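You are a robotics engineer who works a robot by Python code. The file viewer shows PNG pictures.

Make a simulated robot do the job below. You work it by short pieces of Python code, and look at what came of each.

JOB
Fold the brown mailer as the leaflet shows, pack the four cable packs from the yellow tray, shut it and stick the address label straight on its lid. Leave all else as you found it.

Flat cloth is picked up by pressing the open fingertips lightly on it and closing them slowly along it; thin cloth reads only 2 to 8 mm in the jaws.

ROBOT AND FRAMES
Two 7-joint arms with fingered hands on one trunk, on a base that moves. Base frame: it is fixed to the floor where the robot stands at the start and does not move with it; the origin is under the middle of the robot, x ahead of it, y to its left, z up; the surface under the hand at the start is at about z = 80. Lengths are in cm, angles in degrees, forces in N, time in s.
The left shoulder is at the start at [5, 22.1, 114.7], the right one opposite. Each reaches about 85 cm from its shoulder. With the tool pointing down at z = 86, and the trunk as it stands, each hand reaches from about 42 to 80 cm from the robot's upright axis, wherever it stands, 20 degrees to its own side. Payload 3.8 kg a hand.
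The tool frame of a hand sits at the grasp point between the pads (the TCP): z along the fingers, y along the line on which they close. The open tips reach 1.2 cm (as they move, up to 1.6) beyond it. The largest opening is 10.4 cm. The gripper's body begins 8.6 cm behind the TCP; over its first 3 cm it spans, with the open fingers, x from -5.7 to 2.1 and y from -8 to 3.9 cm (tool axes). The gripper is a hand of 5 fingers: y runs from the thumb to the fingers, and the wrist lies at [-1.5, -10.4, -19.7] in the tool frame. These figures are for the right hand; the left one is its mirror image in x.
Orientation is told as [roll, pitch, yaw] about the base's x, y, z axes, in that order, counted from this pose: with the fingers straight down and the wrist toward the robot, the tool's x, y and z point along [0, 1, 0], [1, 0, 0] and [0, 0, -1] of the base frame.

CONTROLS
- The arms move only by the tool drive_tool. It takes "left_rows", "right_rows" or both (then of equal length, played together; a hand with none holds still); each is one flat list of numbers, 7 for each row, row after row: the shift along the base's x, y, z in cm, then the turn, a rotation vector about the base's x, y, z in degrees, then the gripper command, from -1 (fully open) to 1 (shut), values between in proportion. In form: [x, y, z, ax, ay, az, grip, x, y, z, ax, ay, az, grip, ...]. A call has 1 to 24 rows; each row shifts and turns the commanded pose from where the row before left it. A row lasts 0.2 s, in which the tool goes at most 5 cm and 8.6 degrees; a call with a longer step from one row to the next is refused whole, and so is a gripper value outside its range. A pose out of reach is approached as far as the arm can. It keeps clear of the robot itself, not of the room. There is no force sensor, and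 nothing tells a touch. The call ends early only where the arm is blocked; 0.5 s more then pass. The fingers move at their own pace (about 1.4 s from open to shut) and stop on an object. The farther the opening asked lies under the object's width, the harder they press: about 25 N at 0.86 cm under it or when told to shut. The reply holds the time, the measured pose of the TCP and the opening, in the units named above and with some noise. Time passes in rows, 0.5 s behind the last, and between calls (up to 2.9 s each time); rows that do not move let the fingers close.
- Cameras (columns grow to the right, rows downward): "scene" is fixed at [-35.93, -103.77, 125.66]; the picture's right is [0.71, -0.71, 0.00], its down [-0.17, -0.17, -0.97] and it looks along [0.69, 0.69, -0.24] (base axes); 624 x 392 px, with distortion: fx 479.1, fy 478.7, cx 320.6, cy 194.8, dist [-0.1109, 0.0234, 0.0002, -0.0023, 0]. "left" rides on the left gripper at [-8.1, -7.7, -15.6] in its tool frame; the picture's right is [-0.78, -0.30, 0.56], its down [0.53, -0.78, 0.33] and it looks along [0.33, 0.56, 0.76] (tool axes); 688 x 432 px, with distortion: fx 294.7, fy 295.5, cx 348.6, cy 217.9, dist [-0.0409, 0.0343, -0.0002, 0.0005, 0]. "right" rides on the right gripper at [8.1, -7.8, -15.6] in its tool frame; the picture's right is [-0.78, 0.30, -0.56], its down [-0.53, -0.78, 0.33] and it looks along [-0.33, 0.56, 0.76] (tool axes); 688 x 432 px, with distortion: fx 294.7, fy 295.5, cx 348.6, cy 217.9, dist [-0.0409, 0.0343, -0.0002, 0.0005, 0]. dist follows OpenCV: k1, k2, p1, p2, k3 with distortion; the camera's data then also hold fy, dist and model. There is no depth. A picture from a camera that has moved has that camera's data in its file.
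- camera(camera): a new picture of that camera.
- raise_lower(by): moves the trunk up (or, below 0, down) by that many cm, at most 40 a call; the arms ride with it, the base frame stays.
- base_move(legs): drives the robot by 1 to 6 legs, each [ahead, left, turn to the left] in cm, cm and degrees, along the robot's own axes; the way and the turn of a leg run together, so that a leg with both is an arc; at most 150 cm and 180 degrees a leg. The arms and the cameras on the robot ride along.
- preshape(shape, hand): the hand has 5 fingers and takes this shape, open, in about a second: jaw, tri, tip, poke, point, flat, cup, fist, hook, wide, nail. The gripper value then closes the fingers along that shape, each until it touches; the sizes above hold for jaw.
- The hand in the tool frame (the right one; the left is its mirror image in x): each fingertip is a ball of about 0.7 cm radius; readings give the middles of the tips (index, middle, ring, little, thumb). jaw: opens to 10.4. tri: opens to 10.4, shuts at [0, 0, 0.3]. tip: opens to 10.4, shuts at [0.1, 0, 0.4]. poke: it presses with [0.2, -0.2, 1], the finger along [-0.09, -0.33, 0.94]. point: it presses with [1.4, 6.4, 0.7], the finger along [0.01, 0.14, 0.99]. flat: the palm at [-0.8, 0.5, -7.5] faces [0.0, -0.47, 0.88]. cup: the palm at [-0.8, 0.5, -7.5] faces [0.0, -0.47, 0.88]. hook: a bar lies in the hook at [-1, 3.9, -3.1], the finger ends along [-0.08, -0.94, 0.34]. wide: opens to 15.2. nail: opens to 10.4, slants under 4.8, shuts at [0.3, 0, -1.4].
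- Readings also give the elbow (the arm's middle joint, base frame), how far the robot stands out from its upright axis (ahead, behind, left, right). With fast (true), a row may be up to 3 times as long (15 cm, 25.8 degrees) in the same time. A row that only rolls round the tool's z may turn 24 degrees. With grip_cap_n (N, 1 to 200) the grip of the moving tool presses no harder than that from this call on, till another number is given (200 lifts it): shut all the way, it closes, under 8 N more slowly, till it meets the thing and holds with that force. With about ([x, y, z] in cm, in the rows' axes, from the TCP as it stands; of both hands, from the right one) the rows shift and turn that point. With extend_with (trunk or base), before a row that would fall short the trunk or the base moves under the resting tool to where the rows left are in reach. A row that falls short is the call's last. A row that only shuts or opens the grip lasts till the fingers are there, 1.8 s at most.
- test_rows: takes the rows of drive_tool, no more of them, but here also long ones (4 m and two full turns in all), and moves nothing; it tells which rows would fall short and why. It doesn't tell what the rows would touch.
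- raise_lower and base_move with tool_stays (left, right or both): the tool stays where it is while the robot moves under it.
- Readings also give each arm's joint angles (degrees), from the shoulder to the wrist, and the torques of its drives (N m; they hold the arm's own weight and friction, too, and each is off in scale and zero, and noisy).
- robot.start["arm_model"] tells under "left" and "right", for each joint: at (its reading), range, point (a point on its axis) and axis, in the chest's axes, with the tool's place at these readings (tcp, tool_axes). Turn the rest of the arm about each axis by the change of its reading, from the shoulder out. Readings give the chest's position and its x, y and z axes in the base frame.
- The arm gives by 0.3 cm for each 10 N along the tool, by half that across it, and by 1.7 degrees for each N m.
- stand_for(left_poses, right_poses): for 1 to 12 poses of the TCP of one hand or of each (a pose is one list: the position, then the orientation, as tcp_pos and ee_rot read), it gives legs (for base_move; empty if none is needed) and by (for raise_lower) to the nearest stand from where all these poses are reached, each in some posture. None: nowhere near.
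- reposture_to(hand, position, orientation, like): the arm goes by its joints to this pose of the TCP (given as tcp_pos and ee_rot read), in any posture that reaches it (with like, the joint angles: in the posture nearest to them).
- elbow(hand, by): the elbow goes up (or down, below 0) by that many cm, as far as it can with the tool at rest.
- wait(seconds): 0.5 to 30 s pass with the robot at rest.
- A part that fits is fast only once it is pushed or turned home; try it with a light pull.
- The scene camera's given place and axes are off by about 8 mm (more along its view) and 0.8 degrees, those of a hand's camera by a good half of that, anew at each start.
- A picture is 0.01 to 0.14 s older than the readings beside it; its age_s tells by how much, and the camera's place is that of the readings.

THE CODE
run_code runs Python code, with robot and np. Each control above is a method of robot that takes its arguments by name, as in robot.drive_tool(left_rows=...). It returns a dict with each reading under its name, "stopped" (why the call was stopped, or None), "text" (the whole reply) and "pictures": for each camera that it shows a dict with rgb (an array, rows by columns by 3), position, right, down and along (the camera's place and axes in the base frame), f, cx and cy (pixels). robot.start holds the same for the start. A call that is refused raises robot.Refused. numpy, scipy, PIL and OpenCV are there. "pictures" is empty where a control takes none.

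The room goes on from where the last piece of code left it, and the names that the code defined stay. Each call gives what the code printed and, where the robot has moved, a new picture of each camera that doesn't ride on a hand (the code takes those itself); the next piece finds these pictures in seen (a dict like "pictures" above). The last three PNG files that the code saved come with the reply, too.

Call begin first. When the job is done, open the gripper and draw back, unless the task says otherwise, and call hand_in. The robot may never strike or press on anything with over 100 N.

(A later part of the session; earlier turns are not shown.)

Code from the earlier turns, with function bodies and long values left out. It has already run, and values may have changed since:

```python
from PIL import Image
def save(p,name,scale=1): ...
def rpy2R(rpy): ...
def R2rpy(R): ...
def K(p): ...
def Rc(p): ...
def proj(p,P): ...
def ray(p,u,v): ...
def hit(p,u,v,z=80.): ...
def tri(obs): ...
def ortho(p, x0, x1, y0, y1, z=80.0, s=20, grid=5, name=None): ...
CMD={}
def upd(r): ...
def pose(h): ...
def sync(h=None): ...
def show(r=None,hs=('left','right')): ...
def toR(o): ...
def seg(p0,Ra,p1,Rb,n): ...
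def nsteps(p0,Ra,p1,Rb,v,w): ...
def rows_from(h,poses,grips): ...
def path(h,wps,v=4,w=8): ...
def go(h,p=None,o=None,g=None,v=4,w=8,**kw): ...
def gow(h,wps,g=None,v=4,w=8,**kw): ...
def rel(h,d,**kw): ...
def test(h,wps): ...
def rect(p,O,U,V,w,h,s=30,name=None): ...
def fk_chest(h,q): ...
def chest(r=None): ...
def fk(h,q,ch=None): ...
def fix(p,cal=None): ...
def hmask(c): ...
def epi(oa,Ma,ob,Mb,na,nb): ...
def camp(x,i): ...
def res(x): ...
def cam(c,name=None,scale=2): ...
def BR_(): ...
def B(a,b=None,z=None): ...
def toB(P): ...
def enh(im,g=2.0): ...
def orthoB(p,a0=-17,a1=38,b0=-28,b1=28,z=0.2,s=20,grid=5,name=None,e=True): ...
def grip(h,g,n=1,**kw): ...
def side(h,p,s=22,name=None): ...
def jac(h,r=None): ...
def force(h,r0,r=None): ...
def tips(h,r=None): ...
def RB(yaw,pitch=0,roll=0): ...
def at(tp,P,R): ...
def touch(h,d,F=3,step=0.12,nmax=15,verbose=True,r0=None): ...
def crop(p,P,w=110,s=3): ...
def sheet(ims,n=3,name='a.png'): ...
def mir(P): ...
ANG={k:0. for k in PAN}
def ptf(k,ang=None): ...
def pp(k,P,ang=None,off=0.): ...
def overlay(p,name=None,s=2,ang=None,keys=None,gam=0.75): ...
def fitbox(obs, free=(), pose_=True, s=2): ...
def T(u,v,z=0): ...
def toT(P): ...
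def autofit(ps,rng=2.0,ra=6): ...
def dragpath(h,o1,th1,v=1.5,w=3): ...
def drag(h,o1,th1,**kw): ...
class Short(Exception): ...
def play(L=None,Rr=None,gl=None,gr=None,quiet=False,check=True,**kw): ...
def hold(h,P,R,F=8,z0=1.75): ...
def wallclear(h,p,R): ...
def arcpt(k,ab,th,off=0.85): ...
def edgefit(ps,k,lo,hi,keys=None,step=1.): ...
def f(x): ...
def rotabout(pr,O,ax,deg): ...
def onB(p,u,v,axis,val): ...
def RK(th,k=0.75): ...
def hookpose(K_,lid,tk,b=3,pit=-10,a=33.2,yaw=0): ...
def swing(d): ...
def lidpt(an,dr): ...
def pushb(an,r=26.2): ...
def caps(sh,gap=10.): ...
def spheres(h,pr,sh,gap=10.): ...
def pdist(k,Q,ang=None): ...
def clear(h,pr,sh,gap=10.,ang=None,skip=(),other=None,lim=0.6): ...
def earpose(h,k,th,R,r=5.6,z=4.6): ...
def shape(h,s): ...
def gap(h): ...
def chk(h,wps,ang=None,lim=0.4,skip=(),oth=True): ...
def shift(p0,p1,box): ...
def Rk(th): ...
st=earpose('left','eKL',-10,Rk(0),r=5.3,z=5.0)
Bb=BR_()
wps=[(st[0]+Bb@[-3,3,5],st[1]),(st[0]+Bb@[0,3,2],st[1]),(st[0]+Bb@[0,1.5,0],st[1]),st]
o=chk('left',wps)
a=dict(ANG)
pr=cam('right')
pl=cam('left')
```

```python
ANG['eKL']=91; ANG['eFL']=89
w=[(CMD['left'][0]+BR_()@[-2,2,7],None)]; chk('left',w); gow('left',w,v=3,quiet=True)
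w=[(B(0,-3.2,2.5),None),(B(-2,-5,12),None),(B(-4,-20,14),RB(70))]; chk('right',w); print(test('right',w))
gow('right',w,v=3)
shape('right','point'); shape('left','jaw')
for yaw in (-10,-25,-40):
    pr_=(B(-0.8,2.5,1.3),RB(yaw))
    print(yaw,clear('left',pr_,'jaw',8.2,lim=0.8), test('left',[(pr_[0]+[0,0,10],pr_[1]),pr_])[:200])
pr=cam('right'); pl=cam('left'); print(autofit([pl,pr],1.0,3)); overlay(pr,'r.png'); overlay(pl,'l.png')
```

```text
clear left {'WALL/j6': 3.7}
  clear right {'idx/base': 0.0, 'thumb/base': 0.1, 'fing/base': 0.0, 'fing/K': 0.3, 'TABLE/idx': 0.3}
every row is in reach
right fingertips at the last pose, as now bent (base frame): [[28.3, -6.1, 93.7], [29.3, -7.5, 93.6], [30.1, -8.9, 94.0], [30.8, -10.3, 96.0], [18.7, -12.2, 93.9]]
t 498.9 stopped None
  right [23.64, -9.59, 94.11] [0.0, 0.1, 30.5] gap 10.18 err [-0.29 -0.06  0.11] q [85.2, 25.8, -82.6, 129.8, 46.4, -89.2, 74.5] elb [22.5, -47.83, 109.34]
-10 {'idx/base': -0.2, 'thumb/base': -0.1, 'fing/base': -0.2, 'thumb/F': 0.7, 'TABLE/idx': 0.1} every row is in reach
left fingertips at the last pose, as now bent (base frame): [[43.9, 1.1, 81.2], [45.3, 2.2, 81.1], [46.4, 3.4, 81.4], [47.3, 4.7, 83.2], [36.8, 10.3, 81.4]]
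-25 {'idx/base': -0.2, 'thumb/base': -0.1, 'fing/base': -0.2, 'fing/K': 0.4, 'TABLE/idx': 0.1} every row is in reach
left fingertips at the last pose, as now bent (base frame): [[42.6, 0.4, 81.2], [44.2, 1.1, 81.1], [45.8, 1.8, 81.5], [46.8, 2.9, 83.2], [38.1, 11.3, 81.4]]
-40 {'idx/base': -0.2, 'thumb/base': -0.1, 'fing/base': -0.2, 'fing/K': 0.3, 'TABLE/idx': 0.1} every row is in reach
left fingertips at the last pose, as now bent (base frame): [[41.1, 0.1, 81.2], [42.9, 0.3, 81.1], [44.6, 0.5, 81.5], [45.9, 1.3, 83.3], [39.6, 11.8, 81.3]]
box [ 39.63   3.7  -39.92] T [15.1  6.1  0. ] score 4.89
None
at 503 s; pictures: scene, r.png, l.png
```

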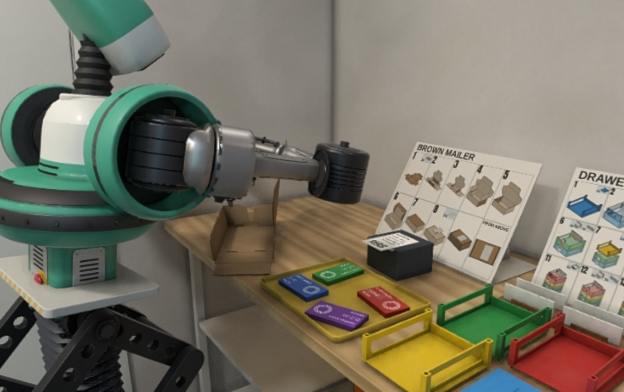

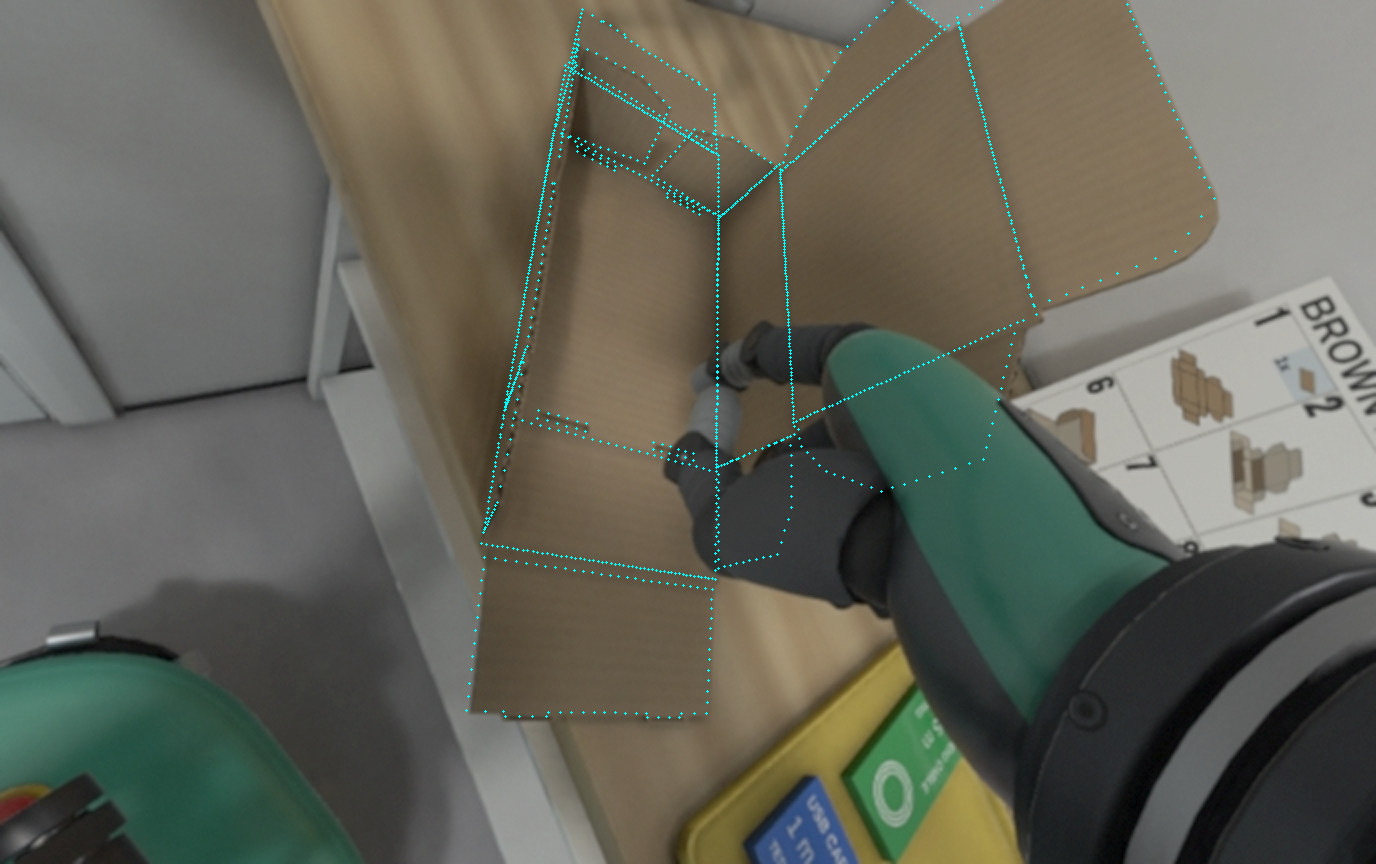

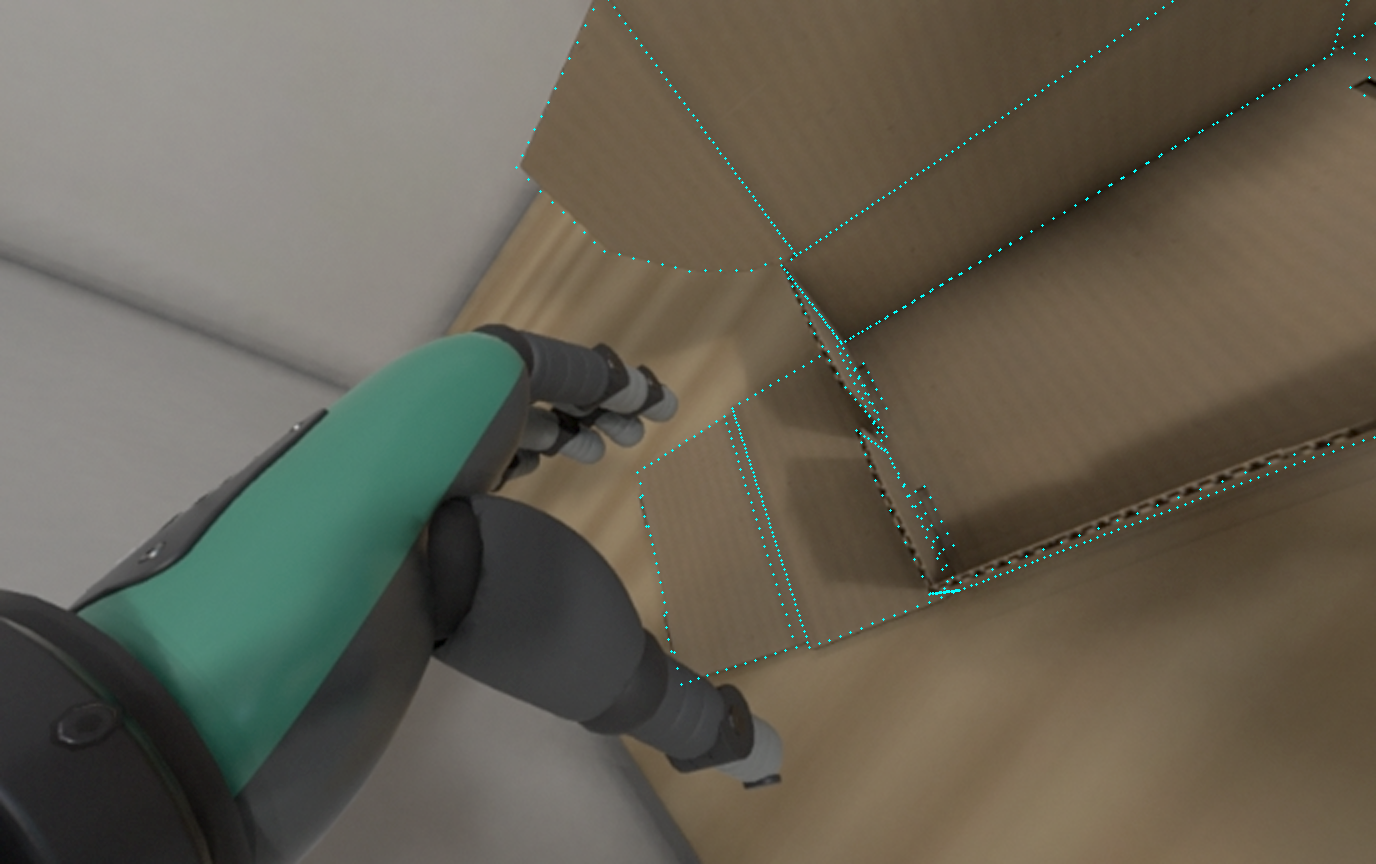

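```python
print([ (j['range']) for j in robot.start['arm_model']['right']['joints']] if 'joints' in robot.start['arm_model']['right'] else robot.start['arm_model']['right'].keys())
HL=(B(-1.0,2,1.3),RB(-30))
print(clear('left',HL,'jaw',8.2,lim=0.8))
for k,yaws,pitch in (('eFR',(45,60,75),5),('eKR',(45,60,75),0)):
  for y in yaws:
    R=RB(y,pitch); out={}
    for t in (-12,0,20,40,60,80,100,125):
        a=dict(ANG); a[k]=max(t,0)
        for kk,v in clear('right',earpose('right',k,t,R,r=5.3,z=4.8),'point',10,a,other=(HL,'jaw',8.2),lim=0.5).items():
            if kk not in out or v<out[kk][0]: out[kk]=(v,t)
    ws=[earpose('right',k,t,R,r=5.3,z=4.8) for t in (-12,0,30,60,90,125)]
    print(k,y,out,test('right',[(ws[0][0]+[0,0,6],R)]+ws)[:260].split('\n')[0])
```

```text
dict_keys(['at', 'range', 'point', 'axis', 'slides', 'tcp', 'tool_axes'])
{'idx/base': -0.2, 'thumb/base': -0.1, 'fing/base': -0.2, 'fing/K': 0.5, 'TABLE/idx': 0.1}
eFR 45 {'idx/eFR': (-0.1, 0)} every row is in reach
eFR 60 {'idx/eFR': (-0.2, 0)} every row is in reach
eFR 75 {'idx/eFR': (-0.2, 0)} every row is in reach
eKR 45 {'idx/eKR': (-0.3, 0)} every row is in reach
eKR 60 {'idx/eKR': (-0.2, 0), 'palm/DR': (0.0, 125), 'curl/DR': (0.3, 125)} every row is in reach
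eKR 75 {'idx/eKR': (-0.1, 0), 'palm/DR': (-1.2, 125), 'curl/DR': (-0.9, 125)} every row is in reach
at 507 s; pictures: scene
```

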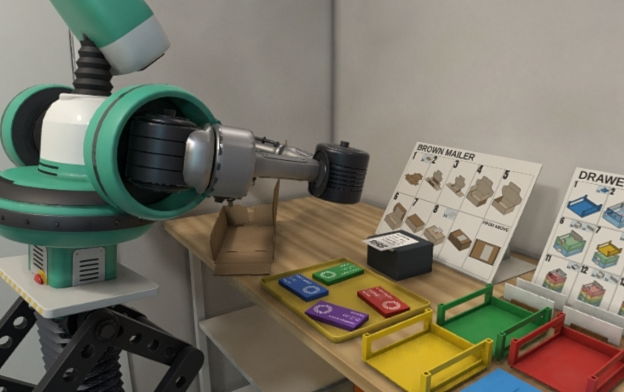

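```python
w=[(B(-1.5,8,13),RB(-15)),(B(-1.2,2,11),RB(-30)),(B(-1.0,2,2.2),RB(-30))]
grip('left',-0.6,quiet=True)
o=chk('left',w)
if min(o.values(),default=1)>0:
    gow('left',w,v=3,quiet=True)
    hold('left',B(-1.0,2,1.3),RB(-30),F=11)
    R=RB(45,0); st=earpose('right','eKR',-11,R,r=5.3,z=4.8); Bb=BR_()
    w=[(st[0]+Bb@[-3,-4,6],R),(st[0]+Bb@[0,-3.5,2],R),(st[0]+Bb@[0,-1.5,0],R),st]
    o=chk('right',w)
    if min(o.values(),default=1)>0: gow('right',w,v=2.5)
    pr=cam('right'); pl=cam('left'); print(autofit([pl,pr],1.0,3)); overlay(pr,'r.png'); overlay(pl,'l.png')
```

```text
Traceback (most recent call last):
  File "code81", line 2, in <module>
    grip('left',-0.6,quiet=True)
    ~~~~^^^^^^^^^^^^^^^^^^^^^^^^
  File "code14", line 8, in grip
    r=play(L=ps,gl=g,quiet=True,**kw) if h=='left' else play(Rr=ps,gr=g,quiet=True,**kw)
      ~~~~^^^^^^^^^^^^^^^^^^^^^^^^^^^
TypeError: play() got multiple values for keyword argument 'quiet'
at 507 s; pictures: none, as the robot has not moved
```

```python
w=[(B(-1.5,8,13),RB(-15)),(B(-1.2,2,11),RB(-30)),(B(-1.0,2,2.2),RB(-30))]
grip('left',-0.6)
o=chk('left',w)
if min(o.values(),default=1)>0:
    gow('left',w,v=3,quiet=True)
    hold('left',B(-1.0,2,1.3),RB(-30),F=11)
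    R=RB(45,0); st=earpose('right','eKR',-11,R,r=5.3,z=4.8); Bb=BR_()
    w=[(st[0]+Bb@[-3,-4,6],R),(st[0]+Bb@[0,-3.5,2],R),(st[0]+Bb@[0,-1.5,0],R),st]
    o=chk('right',w)
    if min(o.values(),default=1)>0: gow('right',w,v=2.5)
    pr=cam('right'); pl=cam('left'); print(autofit([pl,pr],1.0,3)); overlay(pr,'r.png'); overlay(pl,'l.png')
```

```text
grip left -0.6 gap 8.16 [[-0.58, 4.91, 0.38], [1.05, 4.9, 0.42], [2.69, 4.86, -0.02], [4.19, 5.06, -1.56], [-0.03, -5.01, 0.24]]
  clear left {}
left holds [-0.7 -0.8 11.2] [-1.   2.   0.5] [[3.0, -0.8, 1.0], [-5.4, 4.6, 1.0]]
  clear right {}
t 518.5 stopped None
  right [29.97, -16.56, 84.85] [0.0, -0.4, 5.0] gap 9.6 err [-0.33  0.04  0.08] q [76.6, 33.7, -90.4, 123.8, 31.4, -89.8, 90.3] elb [19.76, -52.12, 105.6]
box [ 39.58   3.48 -39.01] T [15.1  5.8  0. ] score 4.75
None
at 519 s; pictures: scene, r.png, l.png
```

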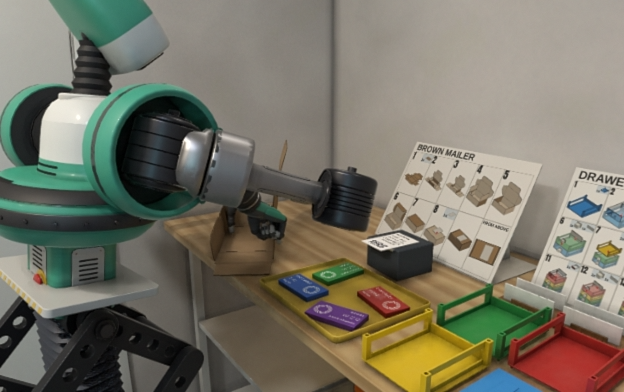

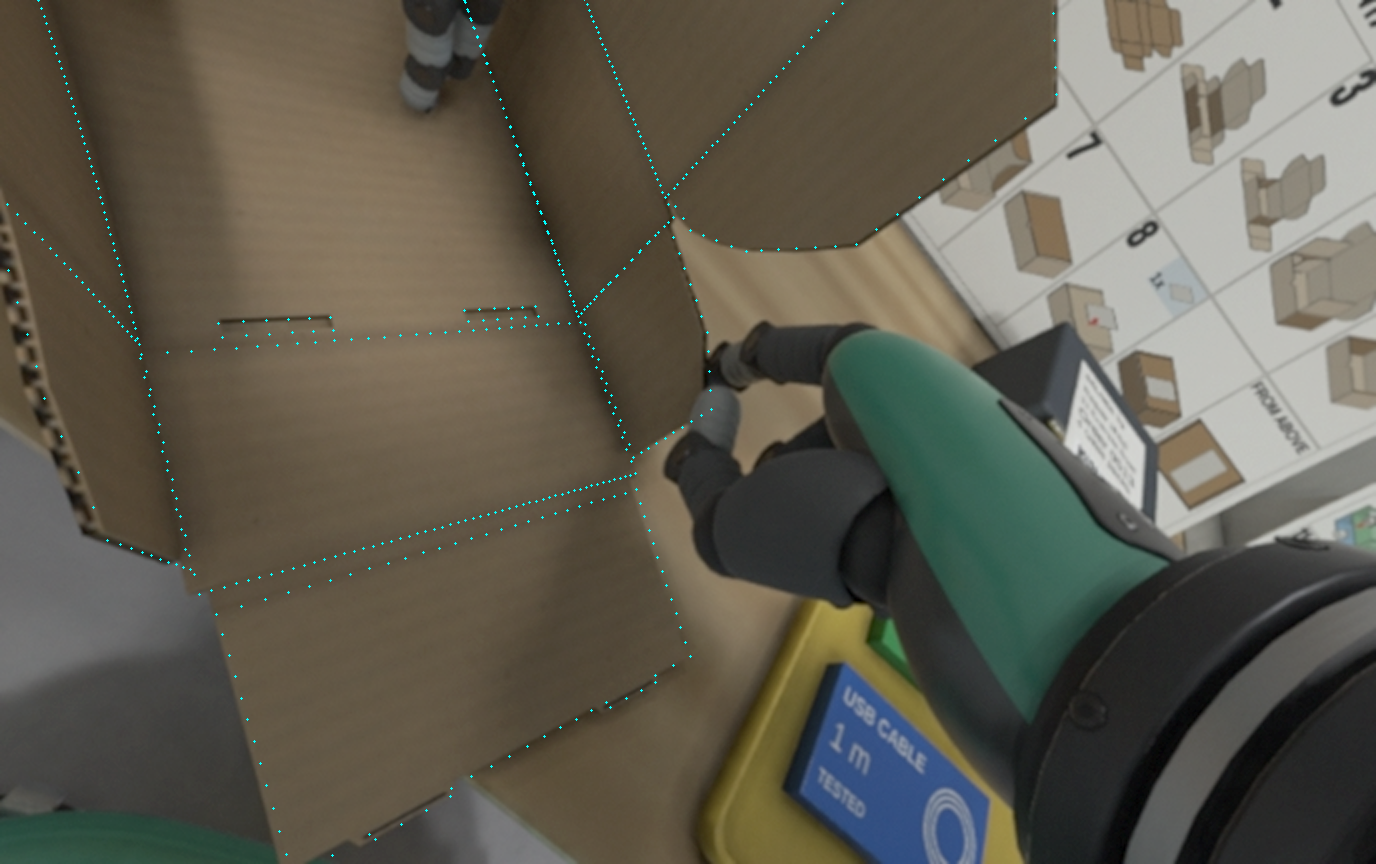

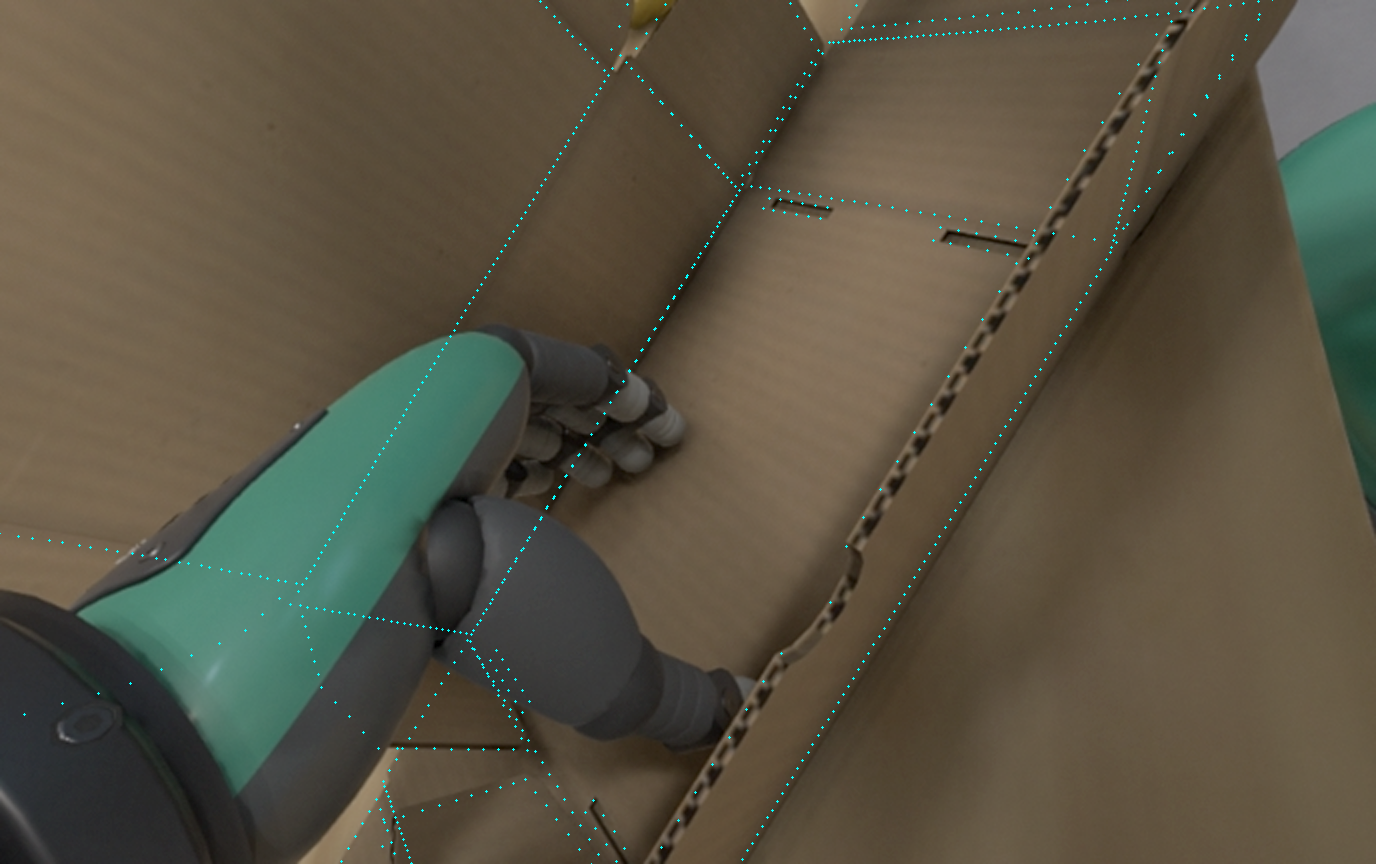

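```python
R=RB(45,0)
gow('right',[earpose('right','eKR',t,R,r=5.3,z=4.8) for t in range(0,51,10)],v=1.5)
a=dict(ANG); a['eKR']=50
pr=cam('right'); pl=cam('left'); overlay(pr,'r.png',ang=a,keys=['K','eKR','base','F','eFR']); overlay(pl,'l.png',ang=a,keys=['K','eKR','base','F','eKL'])
```

```text
t 520.2 stopped None
  right [26.77, -12.72, 85.31] [-0.3, 0.1, 5.8] gap 0.0 err [-0.28  0.12  0.07] q [76.4, 25.3, -91.0, 123.3, 31.5, -96.1, 94.1] elb [21.16, -48.09, 104.76]
at 520 s; pictures: scene, r.png, l.png
```

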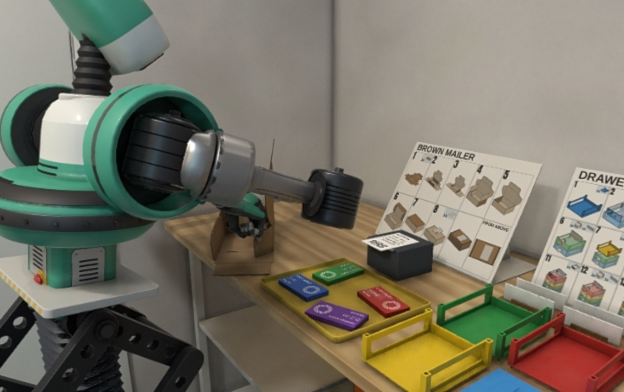

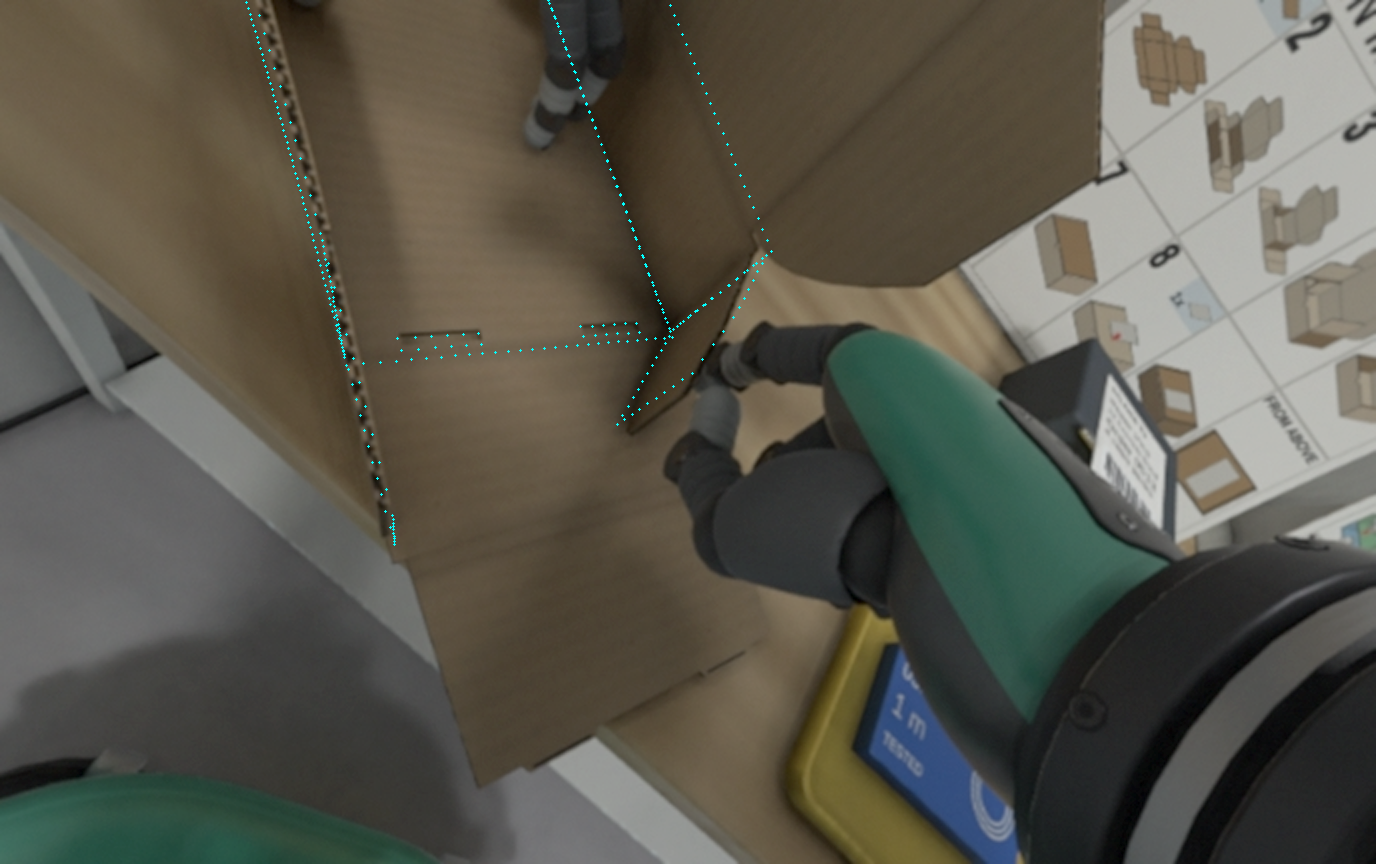

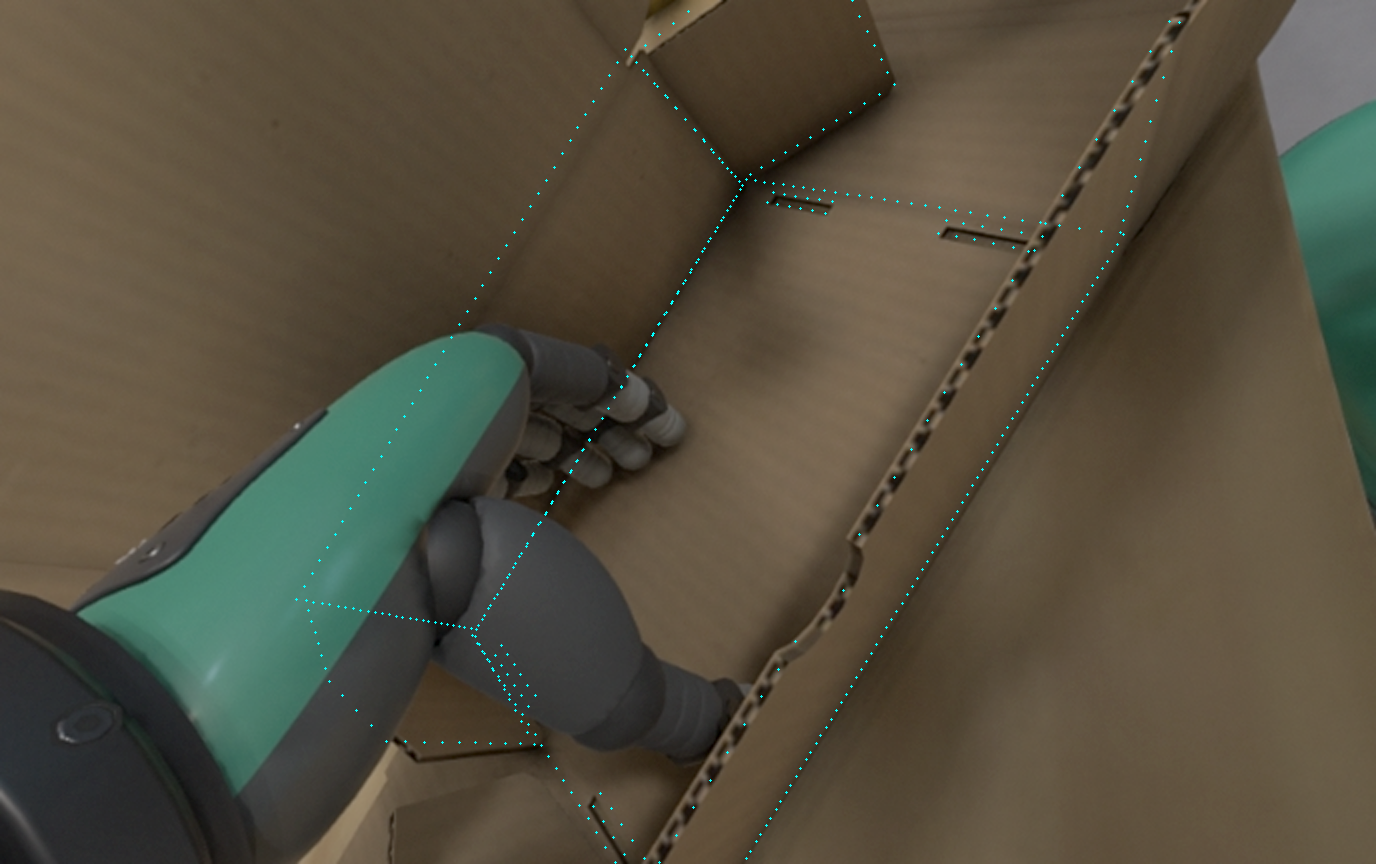

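```python
gow('right',[earpose('right','eKR',t,R,r=5.3,z=4.8) for t in range(60,101,10)],v=1.5,quiet=True)
a=dict(ANG); a['eKR']=100
i1=overlay(cam('right'),ang=a,keys=['K','eKR','base'],s=1); i2=overlay(cam('left'),ang=a,keys=['K','eKR','base'],s=1)
gow('right',[earpose('right','eKR',t,R,r=5.3,z=4.8) for t in (109,118,126)],v=1.5,quiet=True)
a['eKR']=125
i3=overlay(cam('right'),ang=a,keys=['K','eKR','base'],s=1); i4=overlay(cam('left'),ang=a,keys=['K','eKR','base'],s=1)
Image.fromarray(np.vstack([np.hstack([i1,i2]),np.hstack([i3,i4])])).save('a.png')
gow('right',[earpose('right','eKR',t,R,r=5.3,z=4.8) for t in (115,100,88,72)],v=1.5)
ANG['eKR']=90
pr=cam('right'); pl=cam('left'); overlay(pr,'r.png',keys=['K','eKR','base','F','eFR']); overlay(pl,'l.png',keys=['K','eKR','base','F','eKL'])
```

```text
t 524.4 stopped None
  right [26.64, -10.6, 85.22] [-0.1, -0.2, 6.1] gap 0.0 err [-0.44  0.2  -0.13] q [76.6, 21.2, -90.8, 120.2, 31.6, -96.7, 94.5] elb [21.64, -46.13, 104.75]
at 524 s; pictures: scene, a.png, r.png, l.png
```

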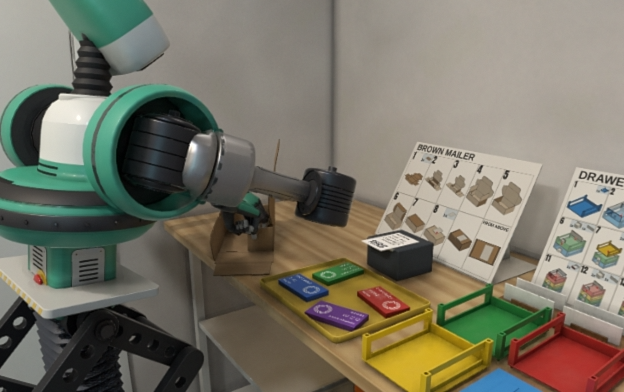

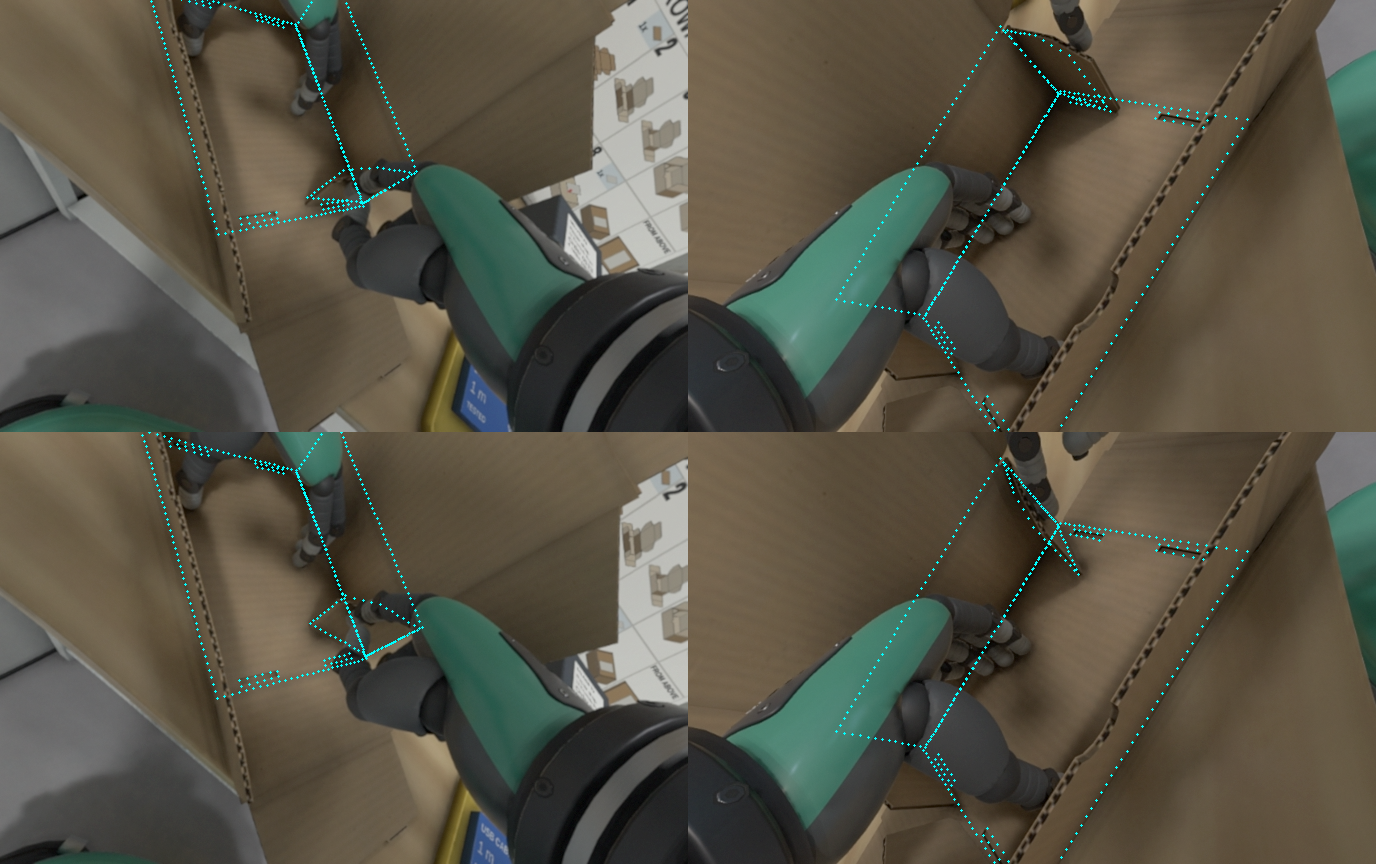

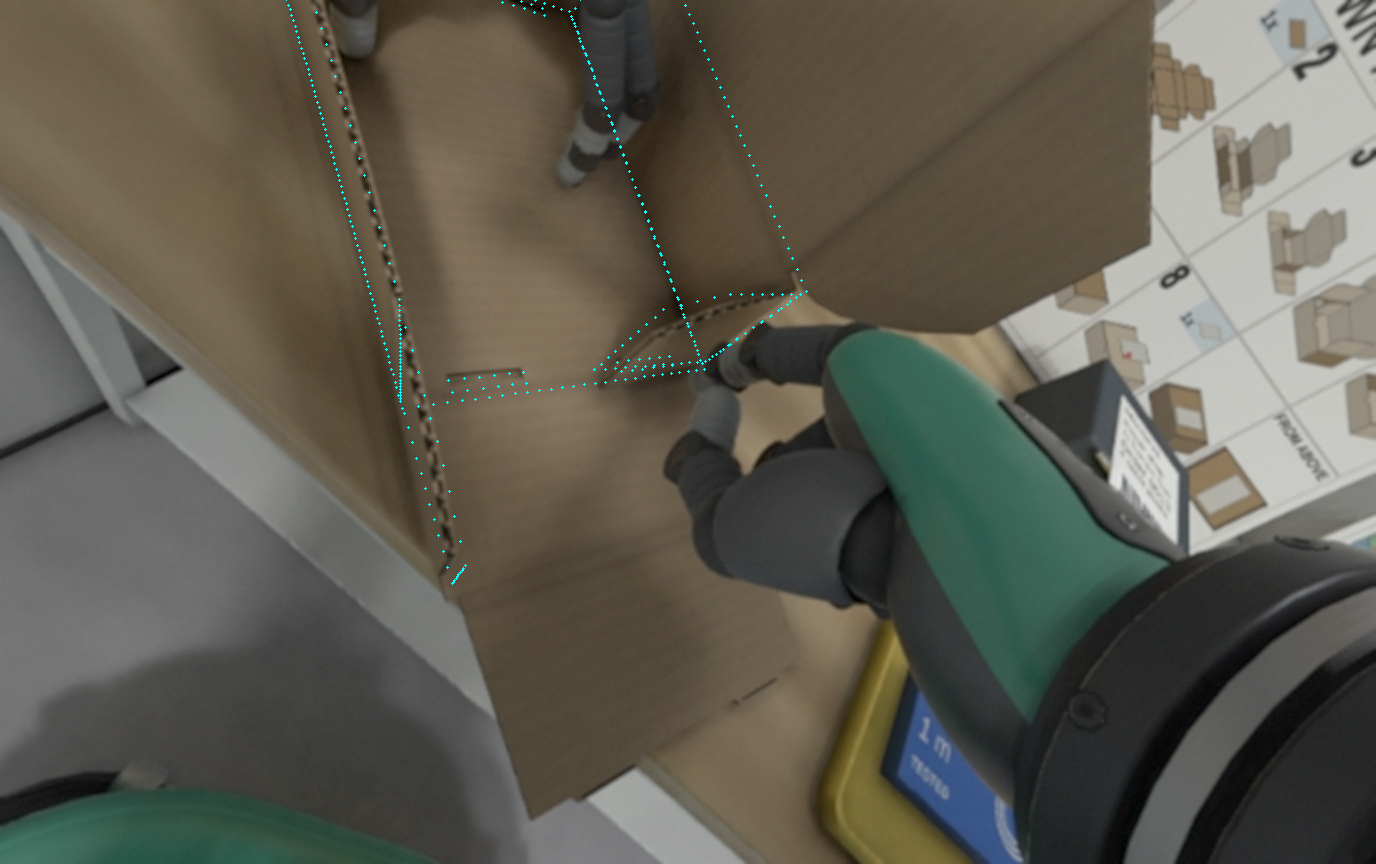

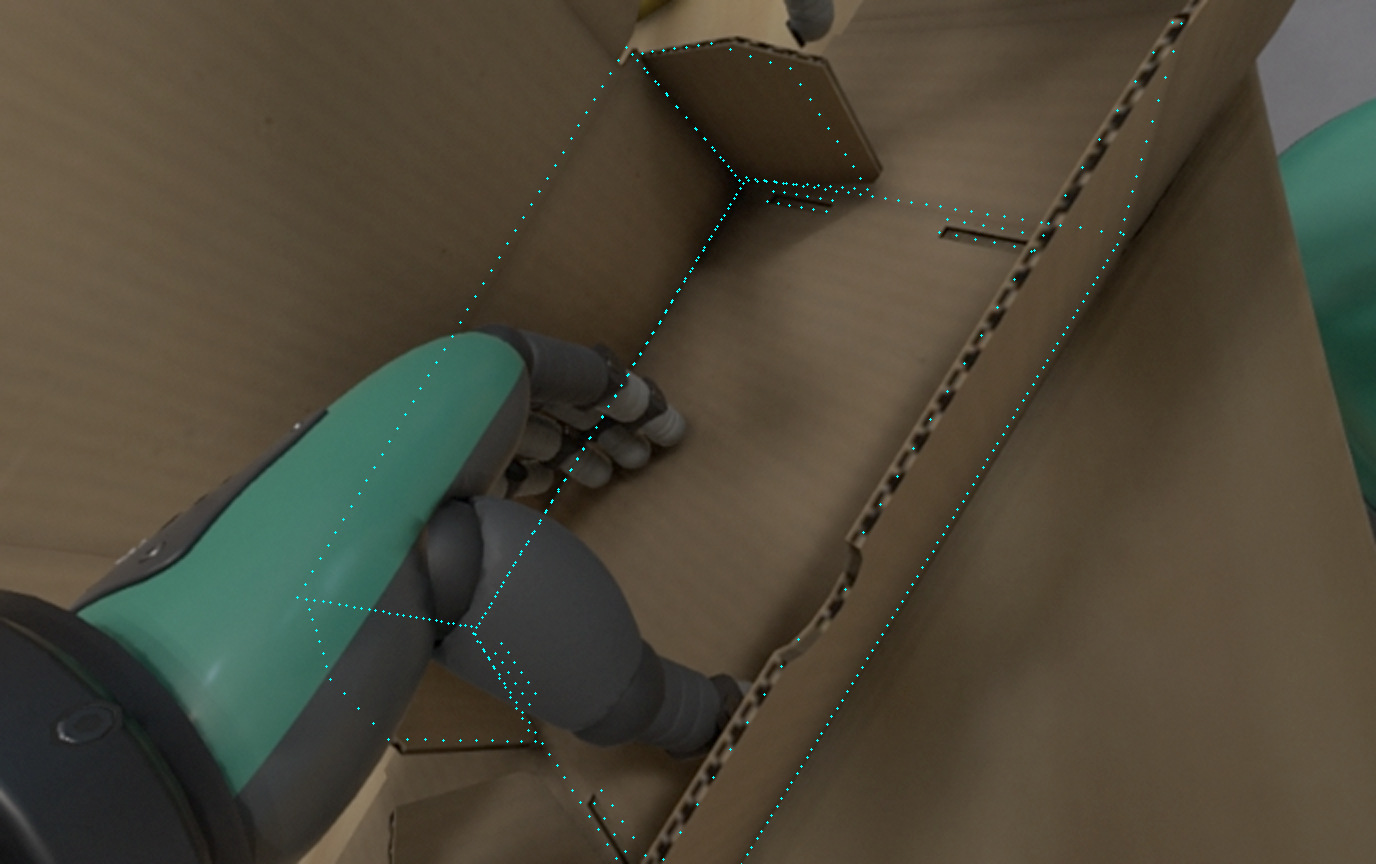

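```python
gow('right',[earpose('right','eKR',t,R,r=5.3,z=4.8) for t in (85,100,112,122,131)],v=1.5,quiet=True)
gow('right',[earpose('right','eKR',t,R,r=5.3,z=4.8) for t in (115,100,88,72)],v=1.5,quiet=True)
ANG['eKR']=87
R=RB(50,5); st=earpose('right','eFR',-11,R,r=5.3,z=4.8); Bb=BR_()
w=[(CMD['right'][0]+Bb@[0,-2,5],None),(st[0]+Bb@[-0.5,-1,5],R),st]
o=chk('right',w); print(test('right',w+[earpose('right','eFR',t,R,r=5.3,z=4.8) for t in (0,30,60,90,128)])[:300])
if min(o.values(),default=1)>0: gow('right',w,v=2.5)
pr=cam('right'); pl=cam('left'); overlay(pr,'r.png',keys=['K','eKR','base','F','eFR']); overlay(pl,'l.png',keys=['K','eKR','base','F','eKL'])
```

```text
clear right {}
every row is in reach
right fingertips at the last pose, as now bent (base frame): [[31.2, -1.0, 85.7], [25.4, -4.4, 92.0], [25.5, -6.1, 92.5], [25.7, -7.2, 93.0], [28.3, -1.1, 88.6]]
t 530.1 stopped None
  right [15.7, -5.5, 85.09] [0.1, 5.1, 10.8] gap 9.61 err [-0.24 -0.05 -0.07] q [87.8, 4.6, -101.4, 121.8, 45.6, -97.5, 112.1] elb [23.22, -37.15, 109.44]
at 530 s; pictures: scene, r.png, l.png
```

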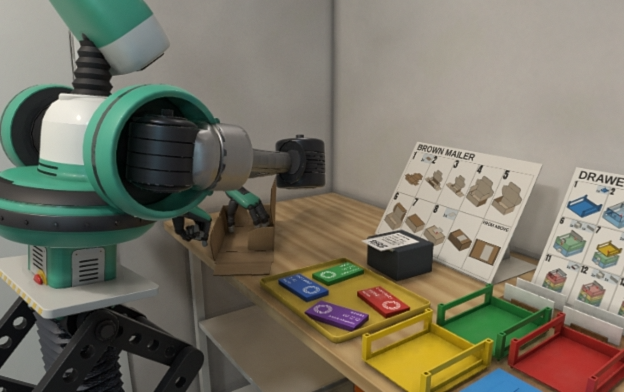

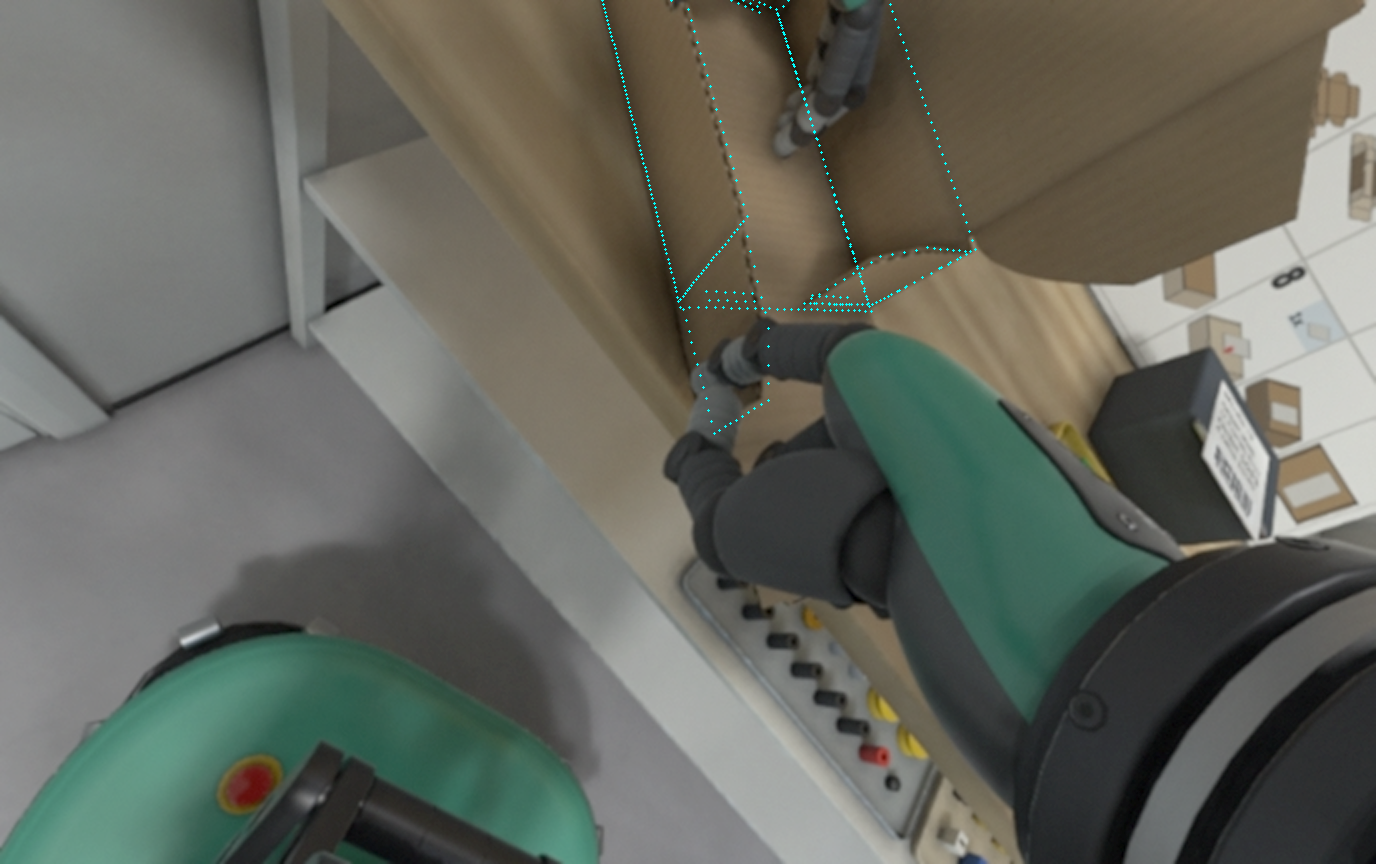

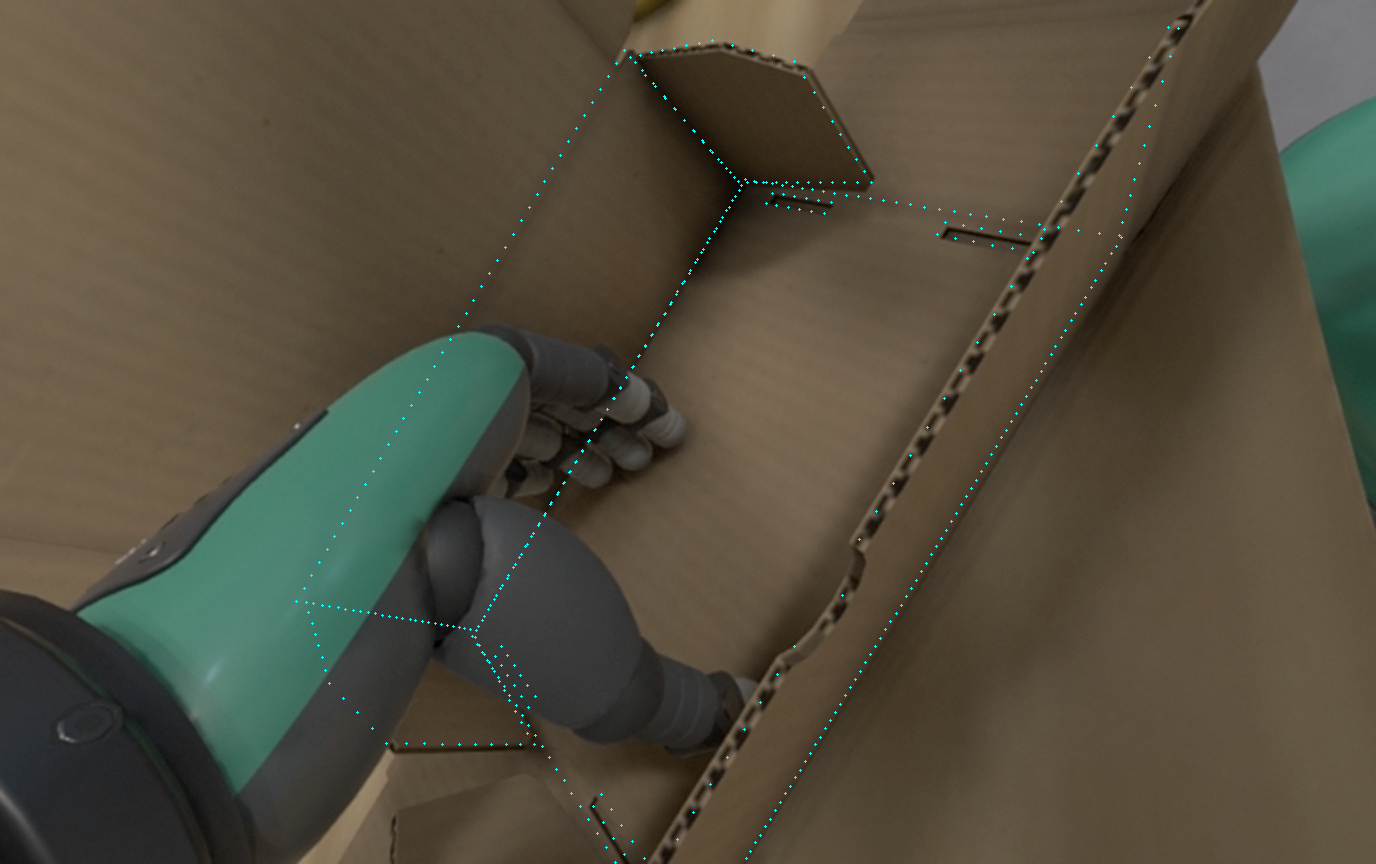

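```python
ANG['F']=89
gow('right',[earpose('right','eFR',t,R,r=5.3,z=4.8) for t in (-8,0,9,18,27,36,45,55)],v=1.5)
a=dict(ANG); a['eFR']=55
pr=cam('right'); pl=cam('left'); overlay(pr,'r.png',ang=a,keys=['K','eKR','base','F','eFR']); overlay(pl,'l.png',ang=a,keys=['K','eKR','base','F','eFR','eFL'])
```

```text
t 532.0 stopped None
  right [21.33, -8.44, 85.64] [0.1, 5.2, 10.8] gap 0.0 err [-0.36 -0.01  0.07] q [90.7, 14.8, -100.8, 122.2, 46.2, -90.8, 104.5] elb [23.39, -42.46, 110.52]
at 532 s; pictures: scene, r.png, l.png
```

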